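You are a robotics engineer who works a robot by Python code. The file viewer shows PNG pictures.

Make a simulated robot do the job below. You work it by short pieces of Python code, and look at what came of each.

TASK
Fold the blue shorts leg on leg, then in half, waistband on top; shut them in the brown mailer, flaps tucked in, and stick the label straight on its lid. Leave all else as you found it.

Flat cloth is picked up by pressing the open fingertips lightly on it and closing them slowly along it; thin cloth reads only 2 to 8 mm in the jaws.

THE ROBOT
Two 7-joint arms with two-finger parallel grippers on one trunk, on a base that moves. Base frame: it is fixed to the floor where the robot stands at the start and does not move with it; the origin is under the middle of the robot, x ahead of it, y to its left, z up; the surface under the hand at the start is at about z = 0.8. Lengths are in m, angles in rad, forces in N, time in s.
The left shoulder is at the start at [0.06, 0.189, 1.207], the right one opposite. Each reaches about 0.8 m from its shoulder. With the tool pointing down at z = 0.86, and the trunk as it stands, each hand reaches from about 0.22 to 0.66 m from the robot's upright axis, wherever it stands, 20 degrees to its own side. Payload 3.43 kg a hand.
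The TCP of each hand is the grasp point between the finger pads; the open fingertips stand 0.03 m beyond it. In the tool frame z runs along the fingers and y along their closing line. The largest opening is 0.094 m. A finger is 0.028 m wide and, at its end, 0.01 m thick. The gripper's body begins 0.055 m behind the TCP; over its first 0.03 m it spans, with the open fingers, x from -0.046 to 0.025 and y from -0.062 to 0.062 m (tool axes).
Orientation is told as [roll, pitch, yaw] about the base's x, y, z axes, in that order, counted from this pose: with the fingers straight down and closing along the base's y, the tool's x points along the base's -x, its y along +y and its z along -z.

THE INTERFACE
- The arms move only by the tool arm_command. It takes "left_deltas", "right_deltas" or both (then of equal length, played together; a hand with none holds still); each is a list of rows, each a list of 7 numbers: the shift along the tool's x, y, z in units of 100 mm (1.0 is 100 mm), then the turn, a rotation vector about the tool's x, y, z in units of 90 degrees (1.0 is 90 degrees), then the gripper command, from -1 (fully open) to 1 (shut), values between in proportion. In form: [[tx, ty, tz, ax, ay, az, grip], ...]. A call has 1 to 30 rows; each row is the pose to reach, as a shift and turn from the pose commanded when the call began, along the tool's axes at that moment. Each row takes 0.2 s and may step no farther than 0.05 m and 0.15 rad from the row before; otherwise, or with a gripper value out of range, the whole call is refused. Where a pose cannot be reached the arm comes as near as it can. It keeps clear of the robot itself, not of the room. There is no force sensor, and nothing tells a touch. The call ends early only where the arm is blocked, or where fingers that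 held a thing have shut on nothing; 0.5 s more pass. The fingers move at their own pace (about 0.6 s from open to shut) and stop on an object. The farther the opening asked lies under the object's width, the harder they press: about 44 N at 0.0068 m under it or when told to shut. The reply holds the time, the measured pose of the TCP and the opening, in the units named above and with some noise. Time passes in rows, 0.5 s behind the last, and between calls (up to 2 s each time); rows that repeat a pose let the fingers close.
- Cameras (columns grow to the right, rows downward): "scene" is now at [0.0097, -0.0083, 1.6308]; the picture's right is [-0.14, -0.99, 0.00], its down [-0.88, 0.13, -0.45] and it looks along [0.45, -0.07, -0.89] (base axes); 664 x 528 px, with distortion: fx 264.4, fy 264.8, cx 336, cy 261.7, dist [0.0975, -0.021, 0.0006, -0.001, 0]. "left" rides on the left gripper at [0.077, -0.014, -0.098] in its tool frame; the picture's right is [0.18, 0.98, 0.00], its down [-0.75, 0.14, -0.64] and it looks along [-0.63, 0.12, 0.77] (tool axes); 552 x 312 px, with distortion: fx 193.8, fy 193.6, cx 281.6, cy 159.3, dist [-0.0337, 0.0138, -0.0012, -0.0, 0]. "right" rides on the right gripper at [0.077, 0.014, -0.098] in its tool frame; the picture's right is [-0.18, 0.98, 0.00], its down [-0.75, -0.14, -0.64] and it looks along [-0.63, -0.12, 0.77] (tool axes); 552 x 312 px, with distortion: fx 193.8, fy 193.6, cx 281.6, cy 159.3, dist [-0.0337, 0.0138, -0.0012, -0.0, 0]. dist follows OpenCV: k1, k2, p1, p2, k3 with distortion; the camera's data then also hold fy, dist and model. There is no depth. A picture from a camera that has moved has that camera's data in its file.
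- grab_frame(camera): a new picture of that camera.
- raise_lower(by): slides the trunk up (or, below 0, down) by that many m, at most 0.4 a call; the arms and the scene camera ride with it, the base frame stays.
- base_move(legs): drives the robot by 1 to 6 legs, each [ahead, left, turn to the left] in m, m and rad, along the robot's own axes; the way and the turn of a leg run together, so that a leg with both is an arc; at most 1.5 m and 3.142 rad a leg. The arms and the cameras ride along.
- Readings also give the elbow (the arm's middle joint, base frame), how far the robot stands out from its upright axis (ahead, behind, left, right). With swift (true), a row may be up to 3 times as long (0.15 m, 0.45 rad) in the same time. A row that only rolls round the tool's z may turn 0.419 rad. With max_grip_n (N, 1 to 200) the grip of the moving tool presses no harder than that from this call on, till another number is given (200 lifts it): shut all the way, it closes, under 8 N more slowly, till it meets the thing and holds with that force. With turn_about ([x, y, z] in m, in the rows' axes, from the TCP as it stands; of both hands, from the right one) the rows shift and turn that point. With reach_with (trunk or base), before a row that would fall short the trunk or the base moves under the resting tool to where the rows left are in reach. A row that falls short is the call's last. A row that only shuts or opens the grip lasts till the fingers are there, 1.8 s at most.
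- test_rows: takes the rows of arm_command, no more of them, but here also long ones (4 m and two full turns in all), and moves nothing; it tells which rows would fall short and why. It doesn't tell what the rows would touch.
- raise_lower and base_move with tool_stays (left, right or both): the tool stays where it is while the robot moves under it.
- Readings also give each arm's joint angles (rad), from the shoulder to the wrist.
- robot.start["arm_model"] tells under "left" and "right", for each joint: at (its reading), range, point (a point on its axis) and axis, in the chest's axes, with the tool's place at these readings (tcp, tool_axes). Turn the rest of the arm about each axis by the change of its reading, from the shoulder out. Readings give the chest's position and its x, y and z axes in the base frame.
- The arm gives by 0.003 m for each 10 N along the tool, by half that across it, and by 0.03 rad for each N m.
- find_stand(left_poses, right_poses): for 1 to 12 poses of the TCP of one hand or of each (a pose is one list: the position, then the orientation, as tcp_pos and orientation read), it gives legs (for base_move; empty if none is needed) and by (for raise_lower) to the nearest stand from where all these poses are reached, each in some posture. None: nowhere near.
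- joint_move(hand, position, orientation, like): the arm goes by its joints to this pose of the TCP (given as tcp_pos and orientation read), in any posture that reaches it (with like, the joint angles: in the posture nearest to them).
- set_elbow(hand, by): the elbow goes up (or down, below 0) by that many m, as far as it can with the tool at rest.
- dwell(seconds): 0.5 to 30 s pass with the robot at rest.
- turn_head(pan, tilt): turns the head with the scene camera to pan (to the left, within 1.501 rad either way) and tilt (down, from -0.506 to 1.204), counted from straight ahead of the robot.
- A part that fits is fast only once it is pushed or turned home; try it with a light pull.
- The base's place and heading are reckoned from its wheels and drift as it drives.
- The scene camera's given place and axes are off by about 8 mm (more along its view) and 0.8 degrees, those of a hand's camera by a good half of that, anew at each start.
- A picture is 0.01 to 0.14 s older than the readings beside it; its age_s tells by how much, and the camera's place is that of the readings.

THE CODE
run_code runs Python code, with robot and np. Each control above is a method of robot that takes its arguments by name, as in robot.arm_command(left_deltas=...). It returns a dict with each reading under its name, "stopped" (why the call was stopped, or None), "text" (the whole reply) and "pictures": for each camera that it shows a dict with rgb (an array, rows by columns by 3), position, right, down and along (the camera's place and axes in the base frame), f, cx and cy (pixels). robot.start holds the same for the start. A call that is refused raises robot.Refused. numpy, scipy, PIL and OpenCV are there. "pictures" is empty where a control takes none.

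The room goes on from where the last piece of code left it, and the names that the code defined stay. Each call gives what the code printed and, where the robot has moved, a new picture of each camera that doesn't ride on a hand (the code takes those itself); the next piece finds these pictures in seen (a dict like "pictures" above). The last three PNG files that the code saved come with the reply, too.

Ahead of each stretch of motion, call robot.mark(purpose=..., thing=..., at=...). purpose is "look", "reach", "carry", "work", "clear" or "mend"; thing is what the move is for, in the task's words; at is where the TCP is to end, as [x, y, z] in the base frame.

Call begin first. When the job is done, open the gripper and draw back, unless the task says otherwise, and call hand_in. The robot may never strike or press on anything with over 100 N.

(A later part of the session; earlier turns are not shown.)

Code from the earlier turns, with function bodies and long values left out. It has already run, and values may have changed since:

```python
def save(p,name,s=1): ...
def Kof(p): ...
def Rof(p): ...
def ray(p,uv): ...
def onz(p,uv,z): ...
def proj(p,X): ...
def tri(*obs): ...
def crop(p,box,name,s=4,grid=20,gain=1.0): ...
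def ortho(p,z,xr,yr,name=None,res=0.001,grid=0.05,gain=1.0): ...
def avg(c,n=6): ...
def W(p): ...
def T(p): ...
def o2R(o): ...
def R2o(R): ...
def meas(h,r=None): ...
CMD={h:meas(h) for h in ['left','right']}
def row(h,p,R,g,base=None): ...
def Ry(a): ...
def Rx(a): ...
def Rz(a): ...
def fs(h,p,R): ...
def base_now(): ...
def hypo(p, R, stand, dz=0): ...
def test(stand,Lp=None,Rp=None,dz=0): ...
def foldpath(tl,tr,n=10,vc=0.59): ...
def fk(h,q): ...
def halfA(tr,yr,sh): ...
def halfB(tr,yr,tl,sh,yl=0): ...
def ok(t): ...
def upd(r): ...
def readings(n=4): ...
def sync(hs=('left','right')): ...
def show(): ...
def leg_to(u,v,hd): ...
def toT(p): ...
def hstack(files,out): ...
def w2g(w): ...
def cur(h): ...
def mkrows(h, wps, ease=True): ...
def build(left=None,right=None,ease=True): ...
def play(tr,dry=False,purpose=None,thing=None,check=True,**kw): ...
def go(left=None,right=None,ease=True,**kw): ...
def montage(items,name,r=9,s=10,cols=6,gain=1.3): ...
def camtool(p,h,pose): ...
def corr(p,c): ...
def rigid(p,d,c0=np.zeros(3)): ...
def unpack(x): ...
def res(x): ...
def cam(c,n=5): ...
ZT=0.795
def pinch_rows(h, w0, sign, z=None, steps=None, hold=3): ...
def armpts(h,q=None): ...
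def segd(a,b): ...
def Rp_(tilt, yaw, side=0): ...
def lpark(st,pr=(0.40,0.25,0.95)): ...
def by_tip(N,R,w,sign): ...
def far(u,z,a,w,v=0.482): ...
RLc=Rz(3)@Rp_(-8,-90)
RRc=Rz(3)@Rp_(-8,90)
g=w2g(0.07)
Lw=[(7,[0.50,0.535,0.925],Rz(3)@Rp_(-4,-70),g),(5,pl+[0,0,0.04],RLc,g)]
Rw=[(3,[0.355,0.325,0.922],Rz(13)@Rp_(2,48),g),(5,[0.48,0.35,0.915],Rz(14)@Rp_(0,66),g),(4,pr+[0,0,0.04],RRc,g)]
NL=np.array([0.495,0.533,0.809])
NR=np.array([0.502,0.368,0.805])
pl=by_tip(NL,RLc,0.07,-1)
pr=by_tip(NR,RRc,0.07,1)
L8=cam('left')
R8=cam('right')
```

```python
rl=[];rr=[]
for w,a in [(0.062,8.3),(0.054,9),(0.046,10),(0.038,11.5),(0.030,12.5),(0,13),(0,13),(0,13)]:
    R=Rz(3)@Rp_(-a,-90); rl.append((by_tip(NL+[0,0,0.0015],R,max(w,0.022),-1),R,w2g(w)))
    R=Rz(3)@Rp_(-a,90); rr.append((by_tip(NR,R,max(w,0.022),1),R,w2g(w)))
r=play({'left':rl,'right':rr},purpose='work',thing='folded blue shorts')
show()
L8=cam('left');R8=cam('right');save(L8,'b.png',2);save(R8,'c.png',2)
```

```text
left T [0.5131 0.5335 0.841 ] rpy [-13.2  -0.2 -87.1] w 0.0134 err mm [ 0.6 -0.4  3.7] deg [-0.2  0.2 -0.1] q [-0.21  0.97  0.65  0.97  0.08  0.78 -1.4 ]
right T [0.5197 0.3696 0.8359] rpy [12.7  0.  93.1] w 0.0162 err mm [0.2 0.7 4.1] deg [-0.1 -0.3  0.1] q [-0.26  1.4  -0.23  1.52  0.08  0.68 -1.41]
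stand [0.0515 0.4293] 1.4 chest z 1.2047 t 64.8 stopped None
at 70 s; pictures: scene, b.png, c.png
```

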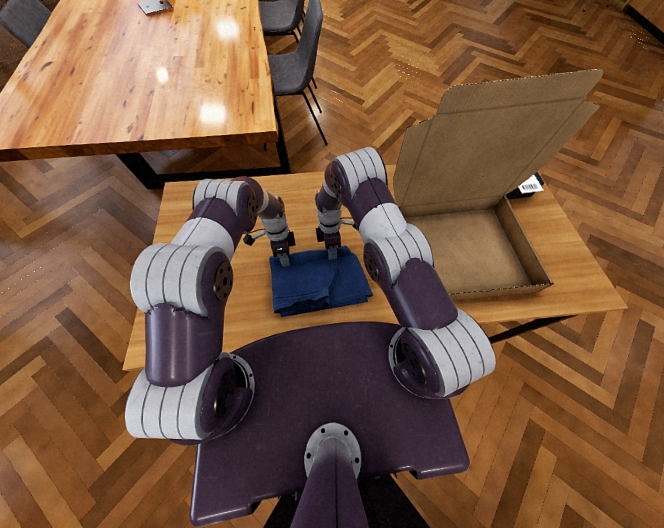

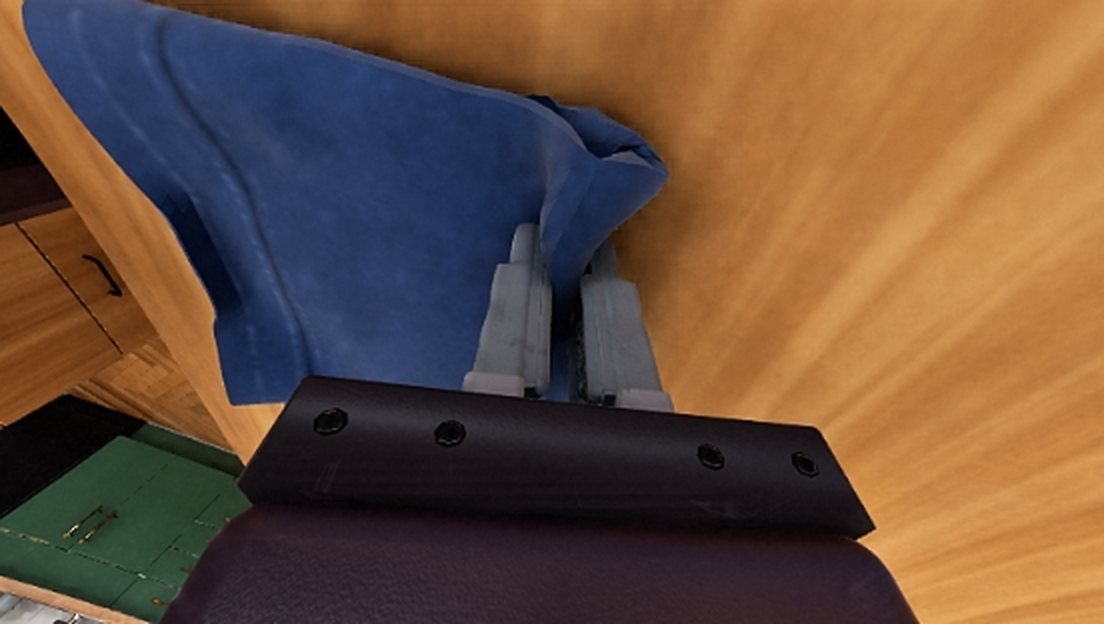

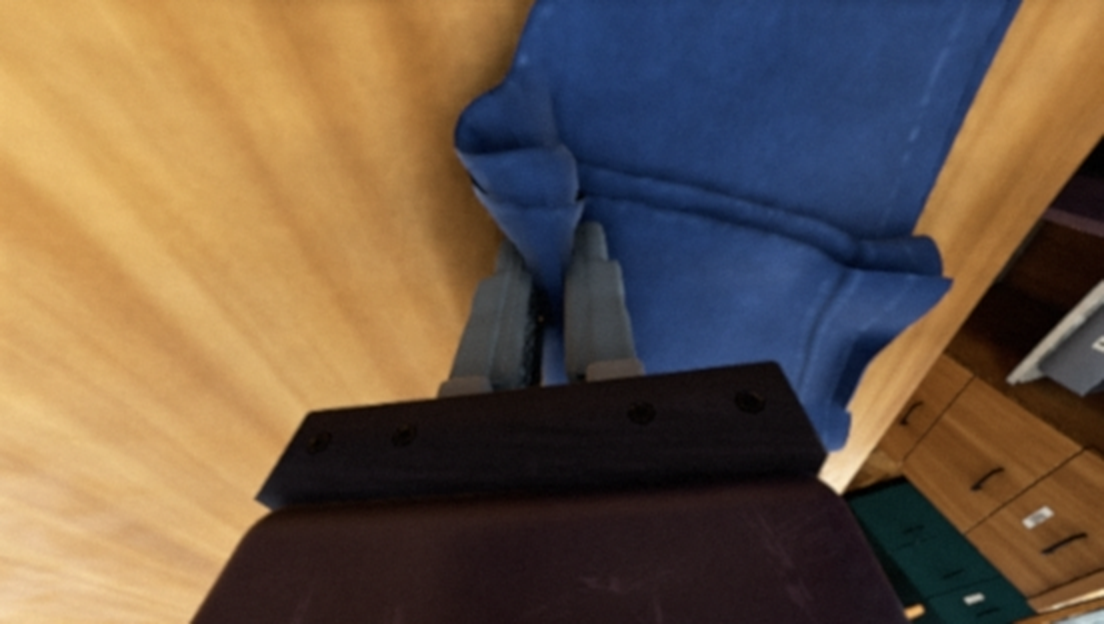

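```python
Lw=[(4,[0.505,0.533,0.885],Rz(2)@Rp_(-8,-90),1),(5,[0.46,0.533,1.01],Rp_(4,-90),1),(5,[0.45,0.533,1.13],Rp_(14,-90),1)]
Rw=[(4,[0.510,0.368,0.88],Rz(2)@Rp_(-8,90),1),(5,[0.462,0.368,1.005],Rp_(4,90),1),(5,[0.45,0.368,1.125],Rp_(14,90),1)]
r=go(left=Lw,right=Rw,purpose='carry',thing='folded blue shorts')
show()
S9=cam('scene');L9=cam('left');R9=cam('right');crop(S9,(200,140,420,330),'a.png',5,gain=1.5,grid=0);save(L9,'b.png',2);save(R9,'c.png',2)
```

```text
left T [0.4487 0.5322 1.13  ] rpy [ 13.7  -0.1 -90.3] w 0.0117 err mm [-1.3 -0.8  0. ] deg [ 0.   0.3 -0.3] q [-0.31 -0.13  0.62  1.83 -0.12  0.59 -1.19]
right T [0.4489 0.369  1.1246] rpy [-13.8  -0.1  90.2] w 0.0108 err mm [-1.1  1.  -0.4] deg [0.2 0.1 0.2] q [-0.39  0.37 -0.25  2.33 -0.2   0.49 -0.99]
stand [0.0515 0.4293] 1.4 chest z 1.2067 t 76.2 stopped None
at 80 s; pictures: scene, a.png, b.png, c.png
```

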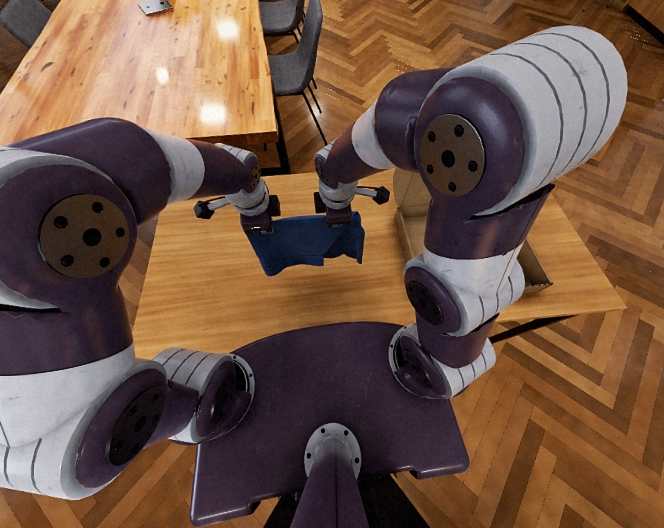

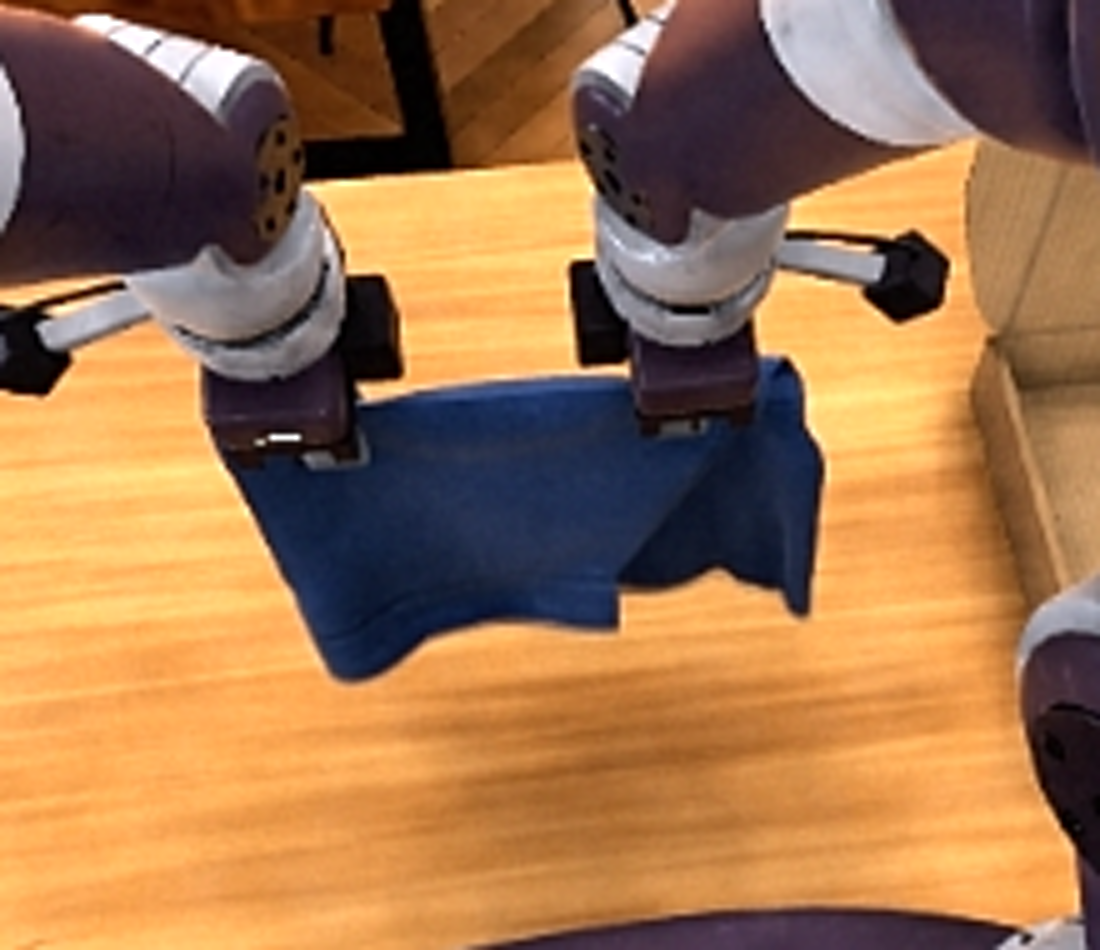

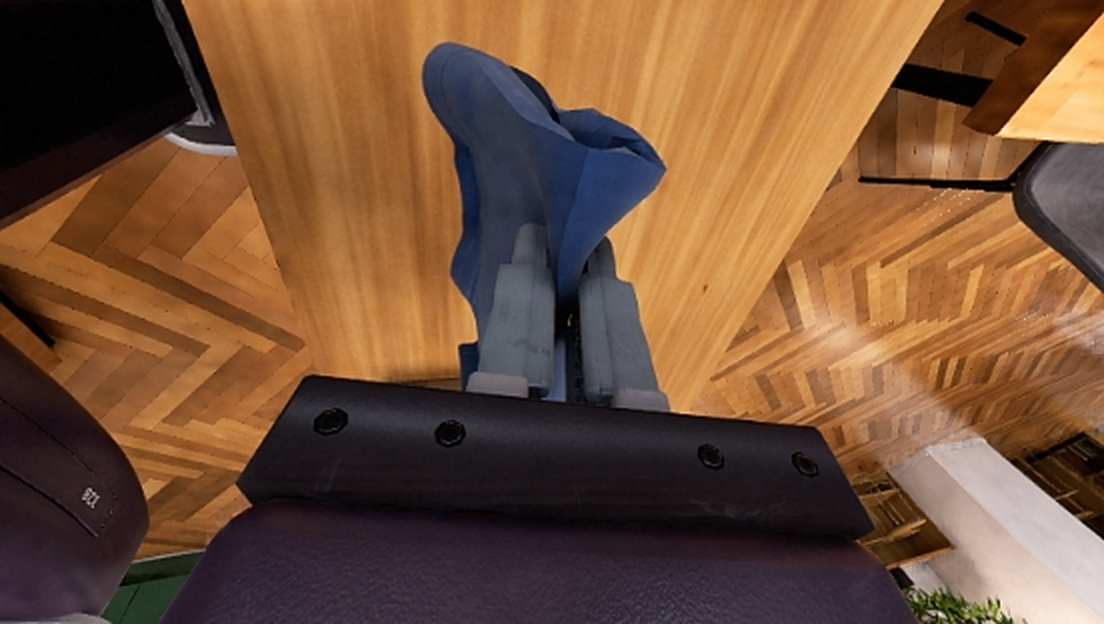

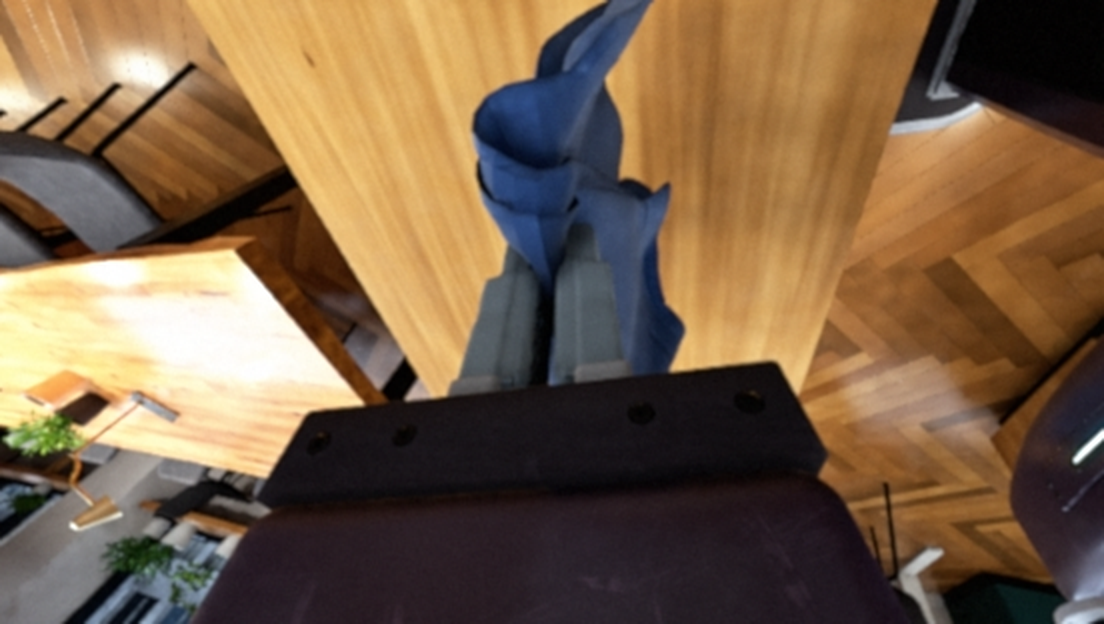

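```python
robot.mark(purpose='carry',thing='folded blue shorts',at=list(map(float,W([0.45,0.033,1.13]))))
r=upd(robot.base_move(legs=[leg_to(0.04,-0.068,0.5)]))
for h in CMD: CMD[h]=meas(h)
show()
S9=cam('scene',2);L9=cam('left',1);R9=cam('right',2);crop(S9,(200,130,460,350),'a.png',5,gain=1.4,grid=10);save(L9,'b.png',2);save(R9,'c.png',2)
```

```text
left T [0.4369 0.0228 1.1294] rpy [ 13.7  -0.1 -91. ] w 0.0117 err mm [0. 0. 0.] deg [0. 0. 0.] q [-0.31 -0.13  0.62  1.83 -0.12  0.59 -1.2 ]
right T [ 0.435  -0.1401  1.1248] rpy [-13.7   0.1  89.5] w 0.0108 err mm [0. 0. 0.] deg [0. 0. 0.] q [-0.39  0.37 -0.25  2.33 -0.2   0.49 -0.99]
stand [ 0.038  -0.0711] 0.7 chest z 1.2065 t 82.9 stopped None
at 85 s; pictures: scene, a.png, b.png, c.png
```

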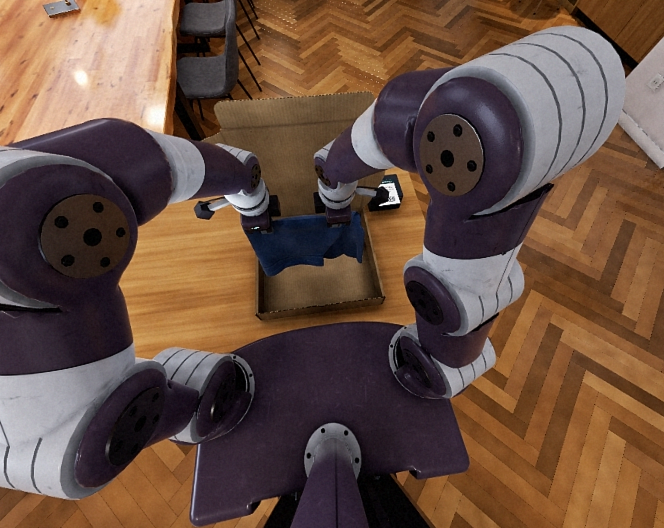

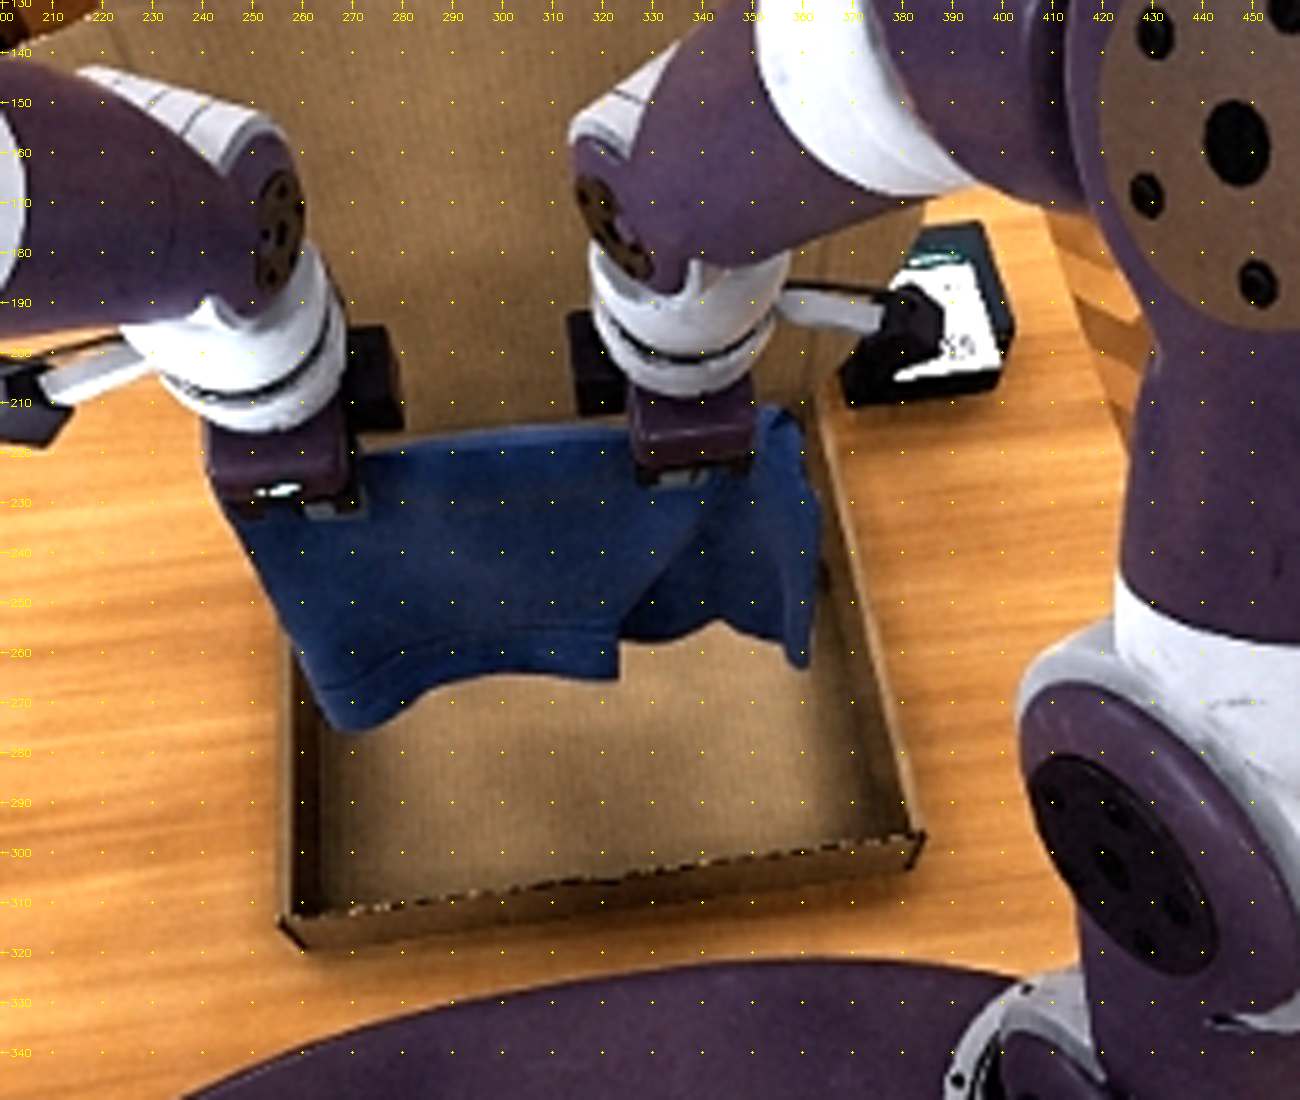

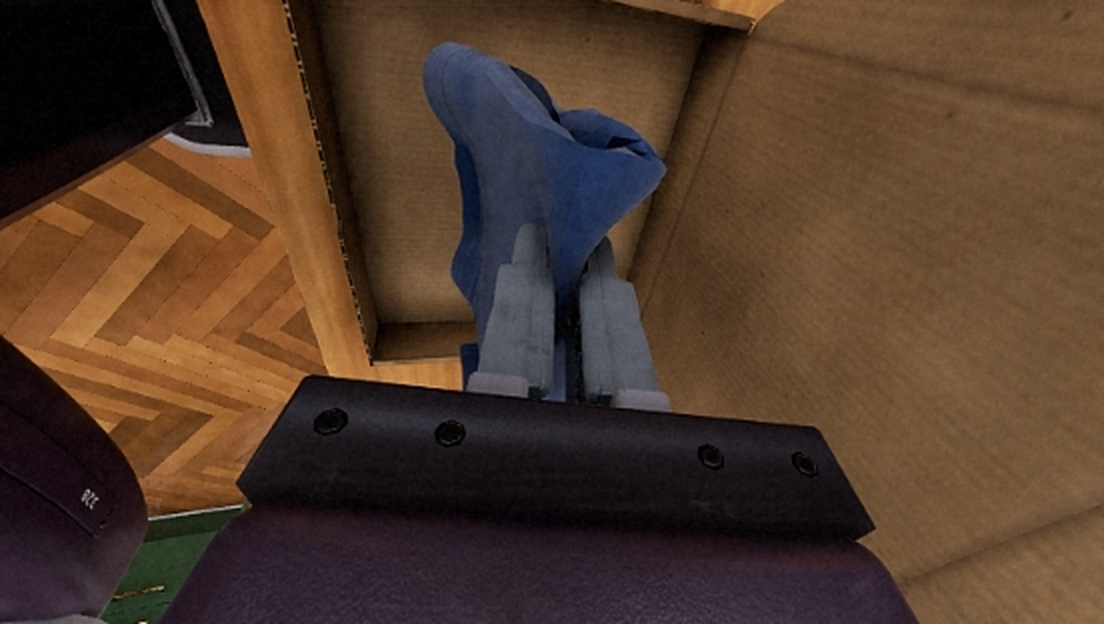

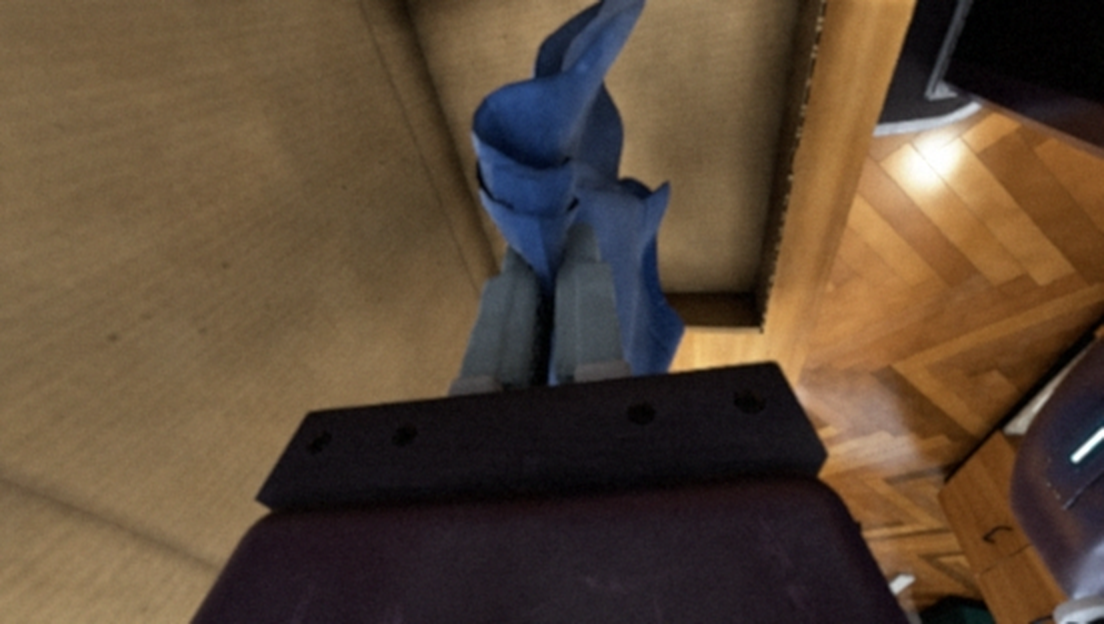

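```python
print('FL',tri((S9,(255.3,312.8)),(R9,(381.5,165.5))))
print('FR',tri((S9,(384.8,296)),(L9,(185,182))))
for z in [0.857,0.862]:
    print(z,'FL',onz(S9,(255.3,312.8),z),onz(R9,(381.5,165.5),z),'FR',onz(S9,(384.8,296),z),onz(L9,(185,182),z))
    print('  BL',onz(L9,(377,9),z),onz(L9,(375,15.5),z),'BR',onz(S9,(364.5,210),z),onz(S9,(362,210),z))
    print('  Lwall',onz(S9,(255.5,260),z),onz(S9,(258,260),z),'Rwall',onz(S9,(373,260),z),onz(S9,(375.5,260),z))
print('bottom',onz(S9,(260.5,319),ZT),onz(S9,(381.5,303),ZT))
print('waist corner',tri((S9,(323,265.3)),(R9,(334.5,91))),'hem corner',tri((S9,(360,263)),(R9,(322,0))), 'left',tri((S9,(270,275.5)),(L9,(215,25))))
```

```text
FL (array([0.3084, 0.1106, 0.8638]), array([0.002, 0.002]))
FR (array([ 0.3089, -0.2768,  0.8655]), array([0.0006, 0.0006]))
0.857 FL [0.3124 0.1138 0.857 ] [0.3056 0.1149 0.857 ] FR [ 0.3113 -0.2785  0.857 ] [ 0.307  -0.2863  0.857 ]
  BL [0.6623 0.1113 0.857 ] [0.6631 0.1023 0.857 ] BR [ 0.6459 -0.2778  0.857 ] [ 0.6472 -0.2687  0.857 ]
  Lwall [0.4905 0.1145 0.857 ] [0.4895 0.1066 0.857 ] Rwall [ 0.439  -0.2678  0.857 ] [ 0.4379 -0.2759  0.857 ]
0.862 FL [0.3107 0.1125 0.862 ] [0.3068 0.1103 0.862 ] FR [ 0.3096 -0.2773  0.862 ] [ 0.3083 -0.281   0.862 ]
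  BL [0.6587 0.1111 0.862 ] [0.6595 0.1022 0.862 ] BR [ 0.6421 -0.2765  0.862 ] [ 0.6433 -0.2676  0.862 ]
  Lwall [0.4877 0.1132 0.862 ] [0.4866 0.1053 0.862 ] Rwall [ 0.4365 -0.2666  0.862 ] [ 0.4354 -0.2747  0.862 ]
bottom [0.3109 0.1138 0.795 ] [ 0.31   -0.2776  0.795 ]
waist corner (array([ 0.4053, -0.1004,  0.9292]), array([0.0003, 0.0003])) hem corner (array([ 0.4182, -0.2128,  0.8929]), array([0.0047, 0.0047])) left (array([0.3985, 0.0583, 0.9161]), array([0.0013, 0.0013]))
at 85 s; pictures: none, as the robot has not moved
```

```python
def both(n,u,z,a,g=1,vl=0.030,vr=-0.134): return (n,[u,vl,z+0.005],Rp_(a,-90),g),(n,[u,vr,z],Rp_(a,90),g)
ws=[both(4,0.39,1.085,12),both(3,0.392,1.035,12),both(4,0.45,0.99,10),both(4,0.505,0.925,5),both(5,0.538,0.848,-3)]
r=go(left=[w[0] for w in ws],right=[w[1] for w in ws],purpose='carry',thing='folded blue shorts')
show()
S9=cam('scene',2);L9=cam('left',1);R9=cam('right',2);crop(S9,(220,170,420,340),'a.png',6,gain=1.5,grid=10);save(L9,'b.png',2);save(R9,'c.png',2)
```

```text
left T [0.5391 0.029  0.8576] rpy [ -3.   -0.1 -89.9] w 0.0117 err mm [ 1.1 -1.   4.6] deg [-0.1  0.1  0.1] q [-0.2   1.02  0.37  1.23  0.02  0.57 -1.4 ]
right T [ 0.5407 -0.1334  0.8528] rpy [ 2.2 -0.5 90.1] w 0.0107 err mm [2.7 0.6 4.8] deg [ 0.1 -0.9  0.1] q [-0.27  1.3  -0.17  1.54  0.04  0.51 -1.33]
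stand [ 0.0379 -0.0711] 0.7 chest z 1.2043 t 89.2 stopped None
at 89 s; pictures: scene, a.png, b.png, c.png
```

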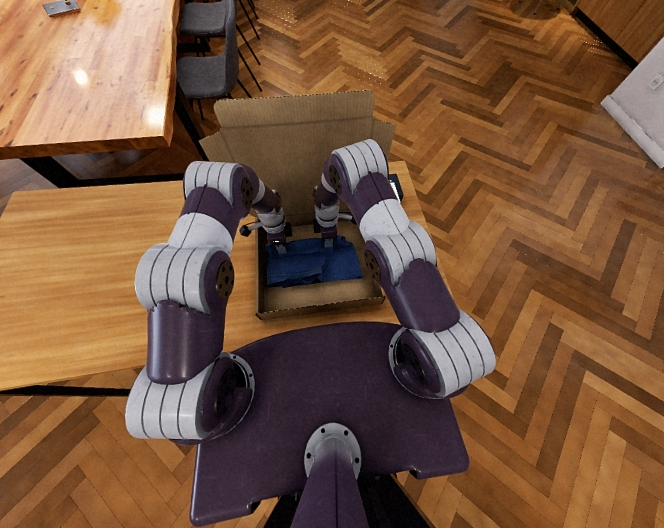

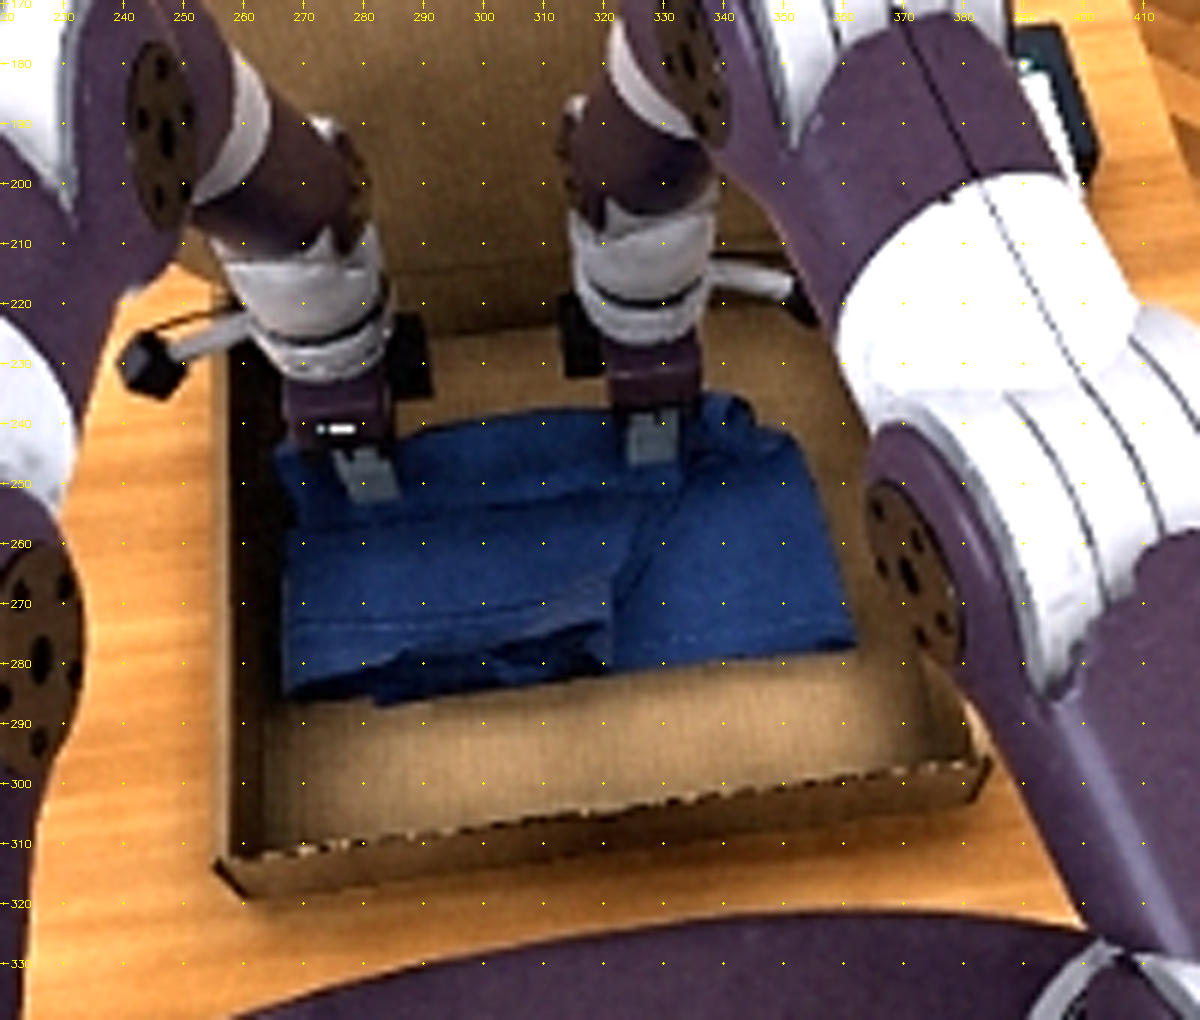

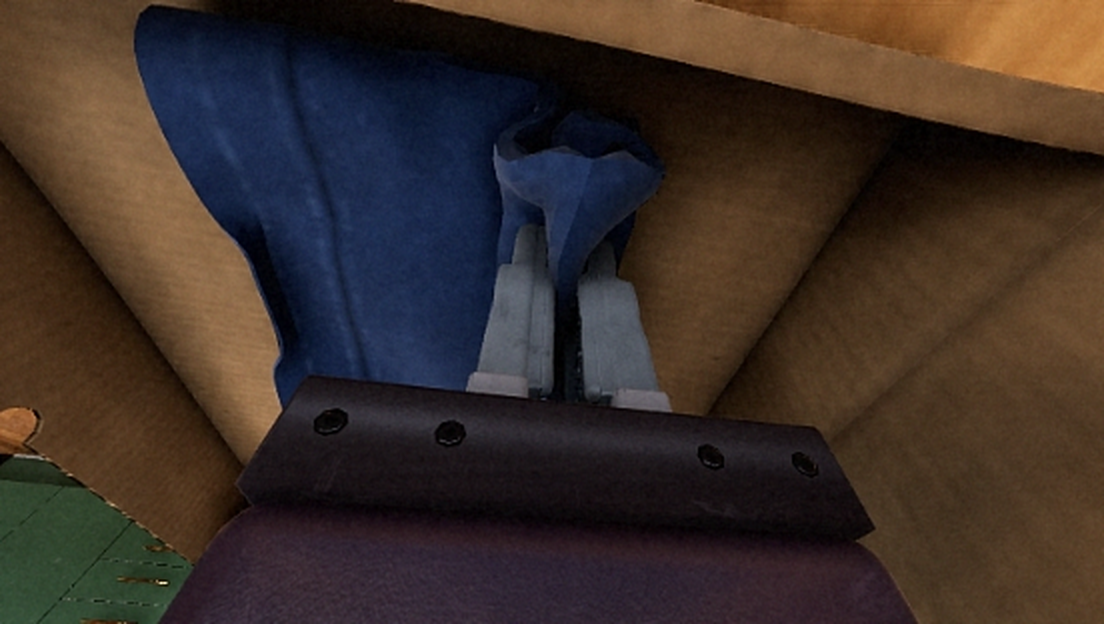

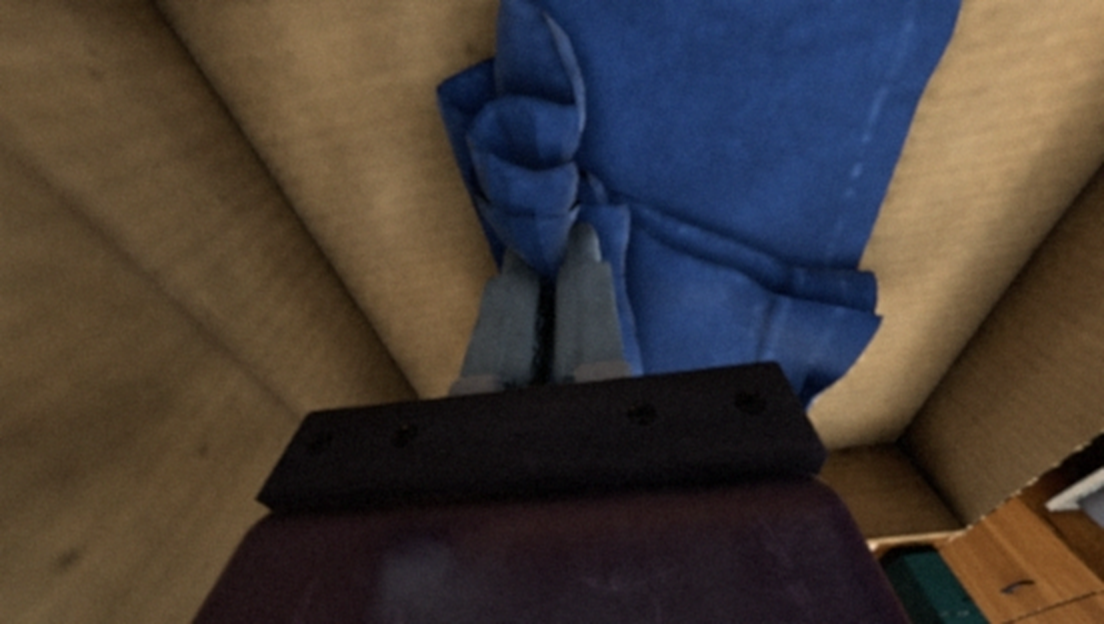

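```python
print(onz(S9,(283,287),0.802),onz(S9,(362,277),0.806),onz(S9,(322,282),0.803),onz(S9,(267,285),0.82))
print(tri((S9,(267,285)),(L9,(72,5))),tri((S9,(322,273)),(R9,(440,158))))
print('hem R',onz(R9,(480,5),0.806),onz(R9,(437,118),0.806))
ortho(S9,0.81,(0.28,0.68),(-0.3,0.14),'a.png',res=0.0005,grid=0.02,gain=1.6)
```

```text
[0.4054 0.0388 0.802 ] [ 0.4041 -0.2286  0.806 ] [ 0.4052 -0.0918  0.803 ] [0.4118 0.087  0.82  ]
(array([0.4105, 0.0838, 0.8242]), array([0.0024, 0.0024])) (array([ 0.4187, -0.0955,  0.8445]), array([0.0005, 0.0005]))
hem R [ 0.401  -0.1864  0.806 ] [ 0.4002 -0.1068  0.806 ]
at 89 s; pictures: a.png
```

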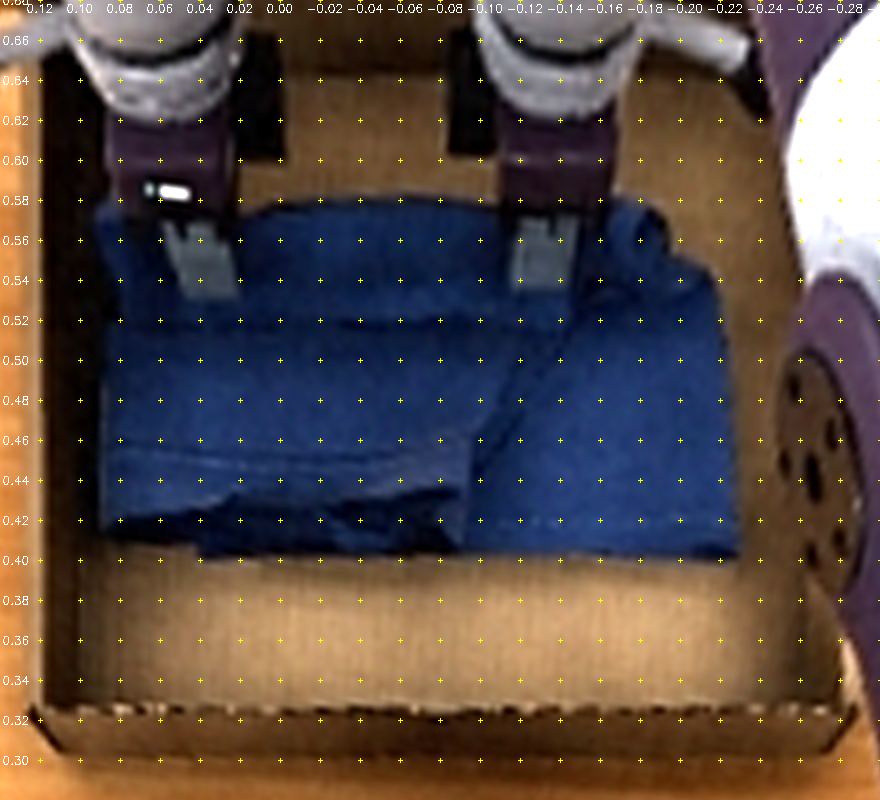

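```python
kw=dict(vl=0.024,vr=-0.140)
ws=[both(3,0.525,0.905,0),both(3,0.455,0.985,7,**kw),both(4,0.385,1.04,12,**kw),both(3,0.385,1.005,12,**kw),both(4,0.45,0.94,10,**kw),both(4,0.507,0.882,6,**kw),both(4,0.546,0.849,2,**kw)]
r=go(left=[w[0] for w in ws],right=[w[1] for w in ws],purpose='mend',thing='folded blue shorts')
show()
S9=cam('scene',2);L9=cam('left',1);R9=cam('right',2);ortho(S9,0.81,(0.28,0.68),(-0.3,0.14),'a.png',res=0.0005,grid=0.02,gain=1.6);save(L9,'b.png',2);save(R9,'c.png',2)
```

```text
left T [0.5457 0.0225 0.8562] rpy [  1.8  -0.1 -89.9] w 0.0116 err mm [-0.3 -1.5  2.2] deg [-0.   0.3  0.1] q [-0.21  1.04  0.31  1.32 -0.01  0.44 -1.36]
right T [ 0.5461 -0.14    0.851 ] rpy [-2.1 -0.4 90.1] w 0.0107 err mm [0.1 0.  2. ] deg [ 0.3 -0.3  0.1] q [-0.26  1.28 -0.15  1.58 -0.01  0.39 -1.29]
stand [ 0.0379 -0.0711] 0.7 chest z 1.207 t 94.8 stopped None
at 95 s; pictures: scene, a.png, b.png, c.png
```

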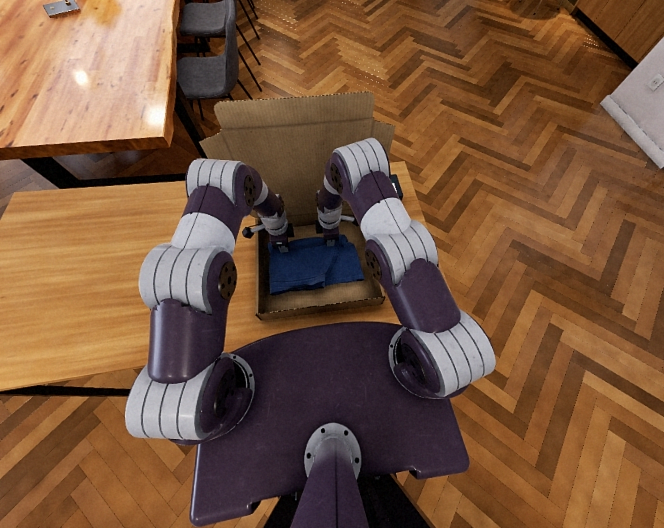

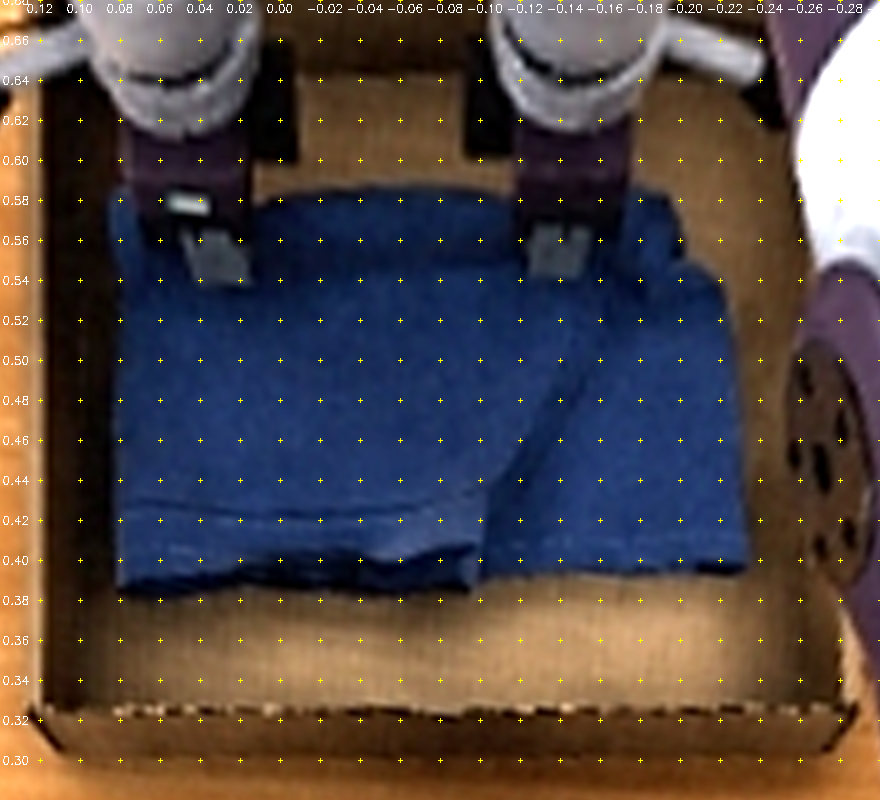

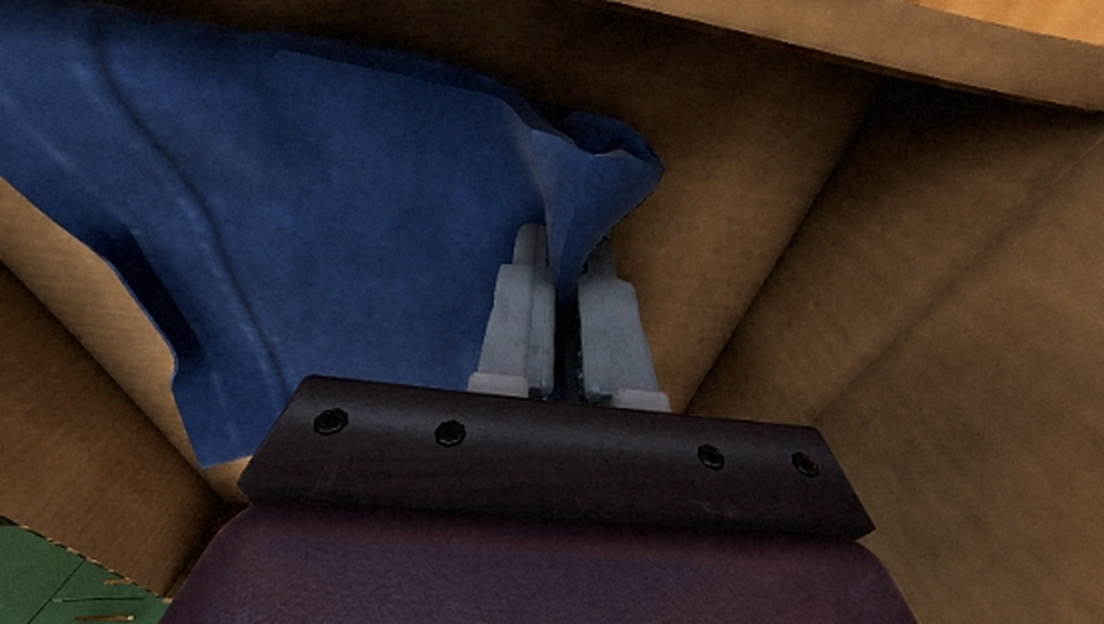

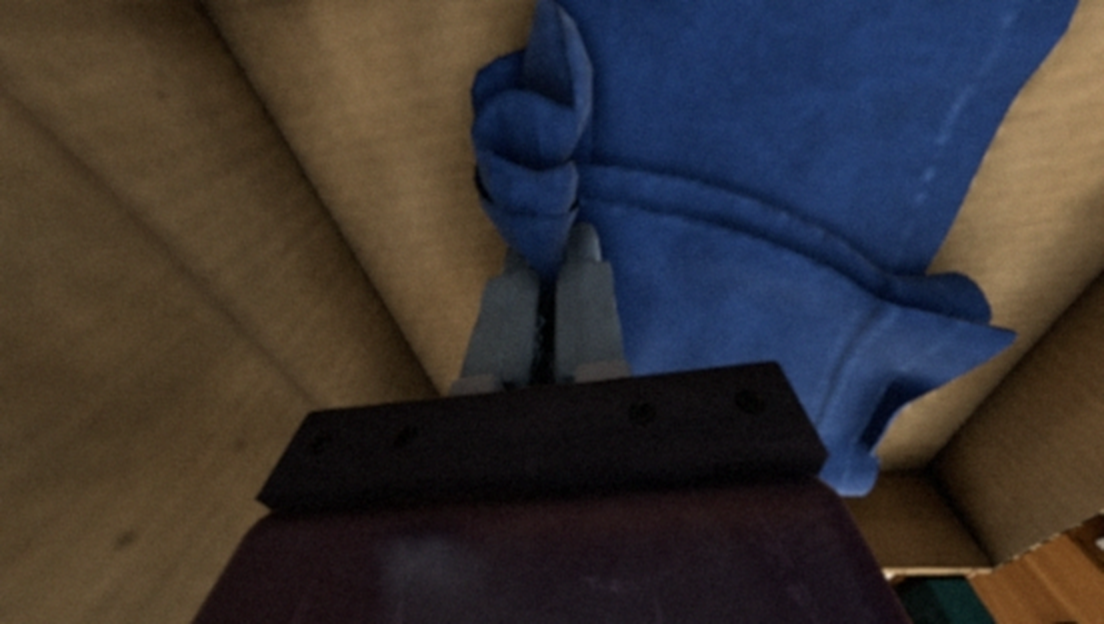

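```python
def near2(n,u,z,a,w,vl=0.024,vr=-0.140):
    Rl=Rp_(a,-90);Rr=Rp_(a,90)
    return (n,by_tip([u,vl,z+0.005],Rl,w,-1),Rl,w2g(w)),(n,by_tip([u,vr,z],Rr,w,1),Rr,w2g(w))
ws=[near2(4,0.541,0.821,10,0.06),near2(4,0.567,0.822,20,0.06),near2(4,0.555,0.875,20,0.06)]
r=go(left=[w[0] for w in ws],right=[w[1] for w in ws],purpose='clear',thing='folded blue shorts')
show()
S9=cam('scene',2);L9=cam('left',1);R9=cam('right',2);ortho(S9,0.81,(0.28,0.68),(-0.3,0.14),'a.png',res=0.0005,grid=0.02,gain=1.6);save(L9,'b.png',2);save(R9,'c.png',2)
```

```text
left T [0.5729 0.0227 0.919 ] rpy [ 20.    0.  -89.9] w 0.0602 err mm [-0.  -1.3  0.5] deg [0.  0.  0.1] q [-0.23  0.69  0.6   1.39 -0.57  0.14 -0.8 ]
right T [ 0.5736 -0.141   0.9136] rpy [-20.1   0.   90. ] w 0.0596 err mm [ 0.7 -1.   0.1] deg [-0. -0. -0.] q [-0.29  0.93  0.17  1.65 -1.07  0.12 -0.23]
stand [ 0.0379 -0.0712] 0.7 chest z 1.2071 t 98.0 stopped None
at 98 s; pictures: scene, a.png, b.png, c.png
```

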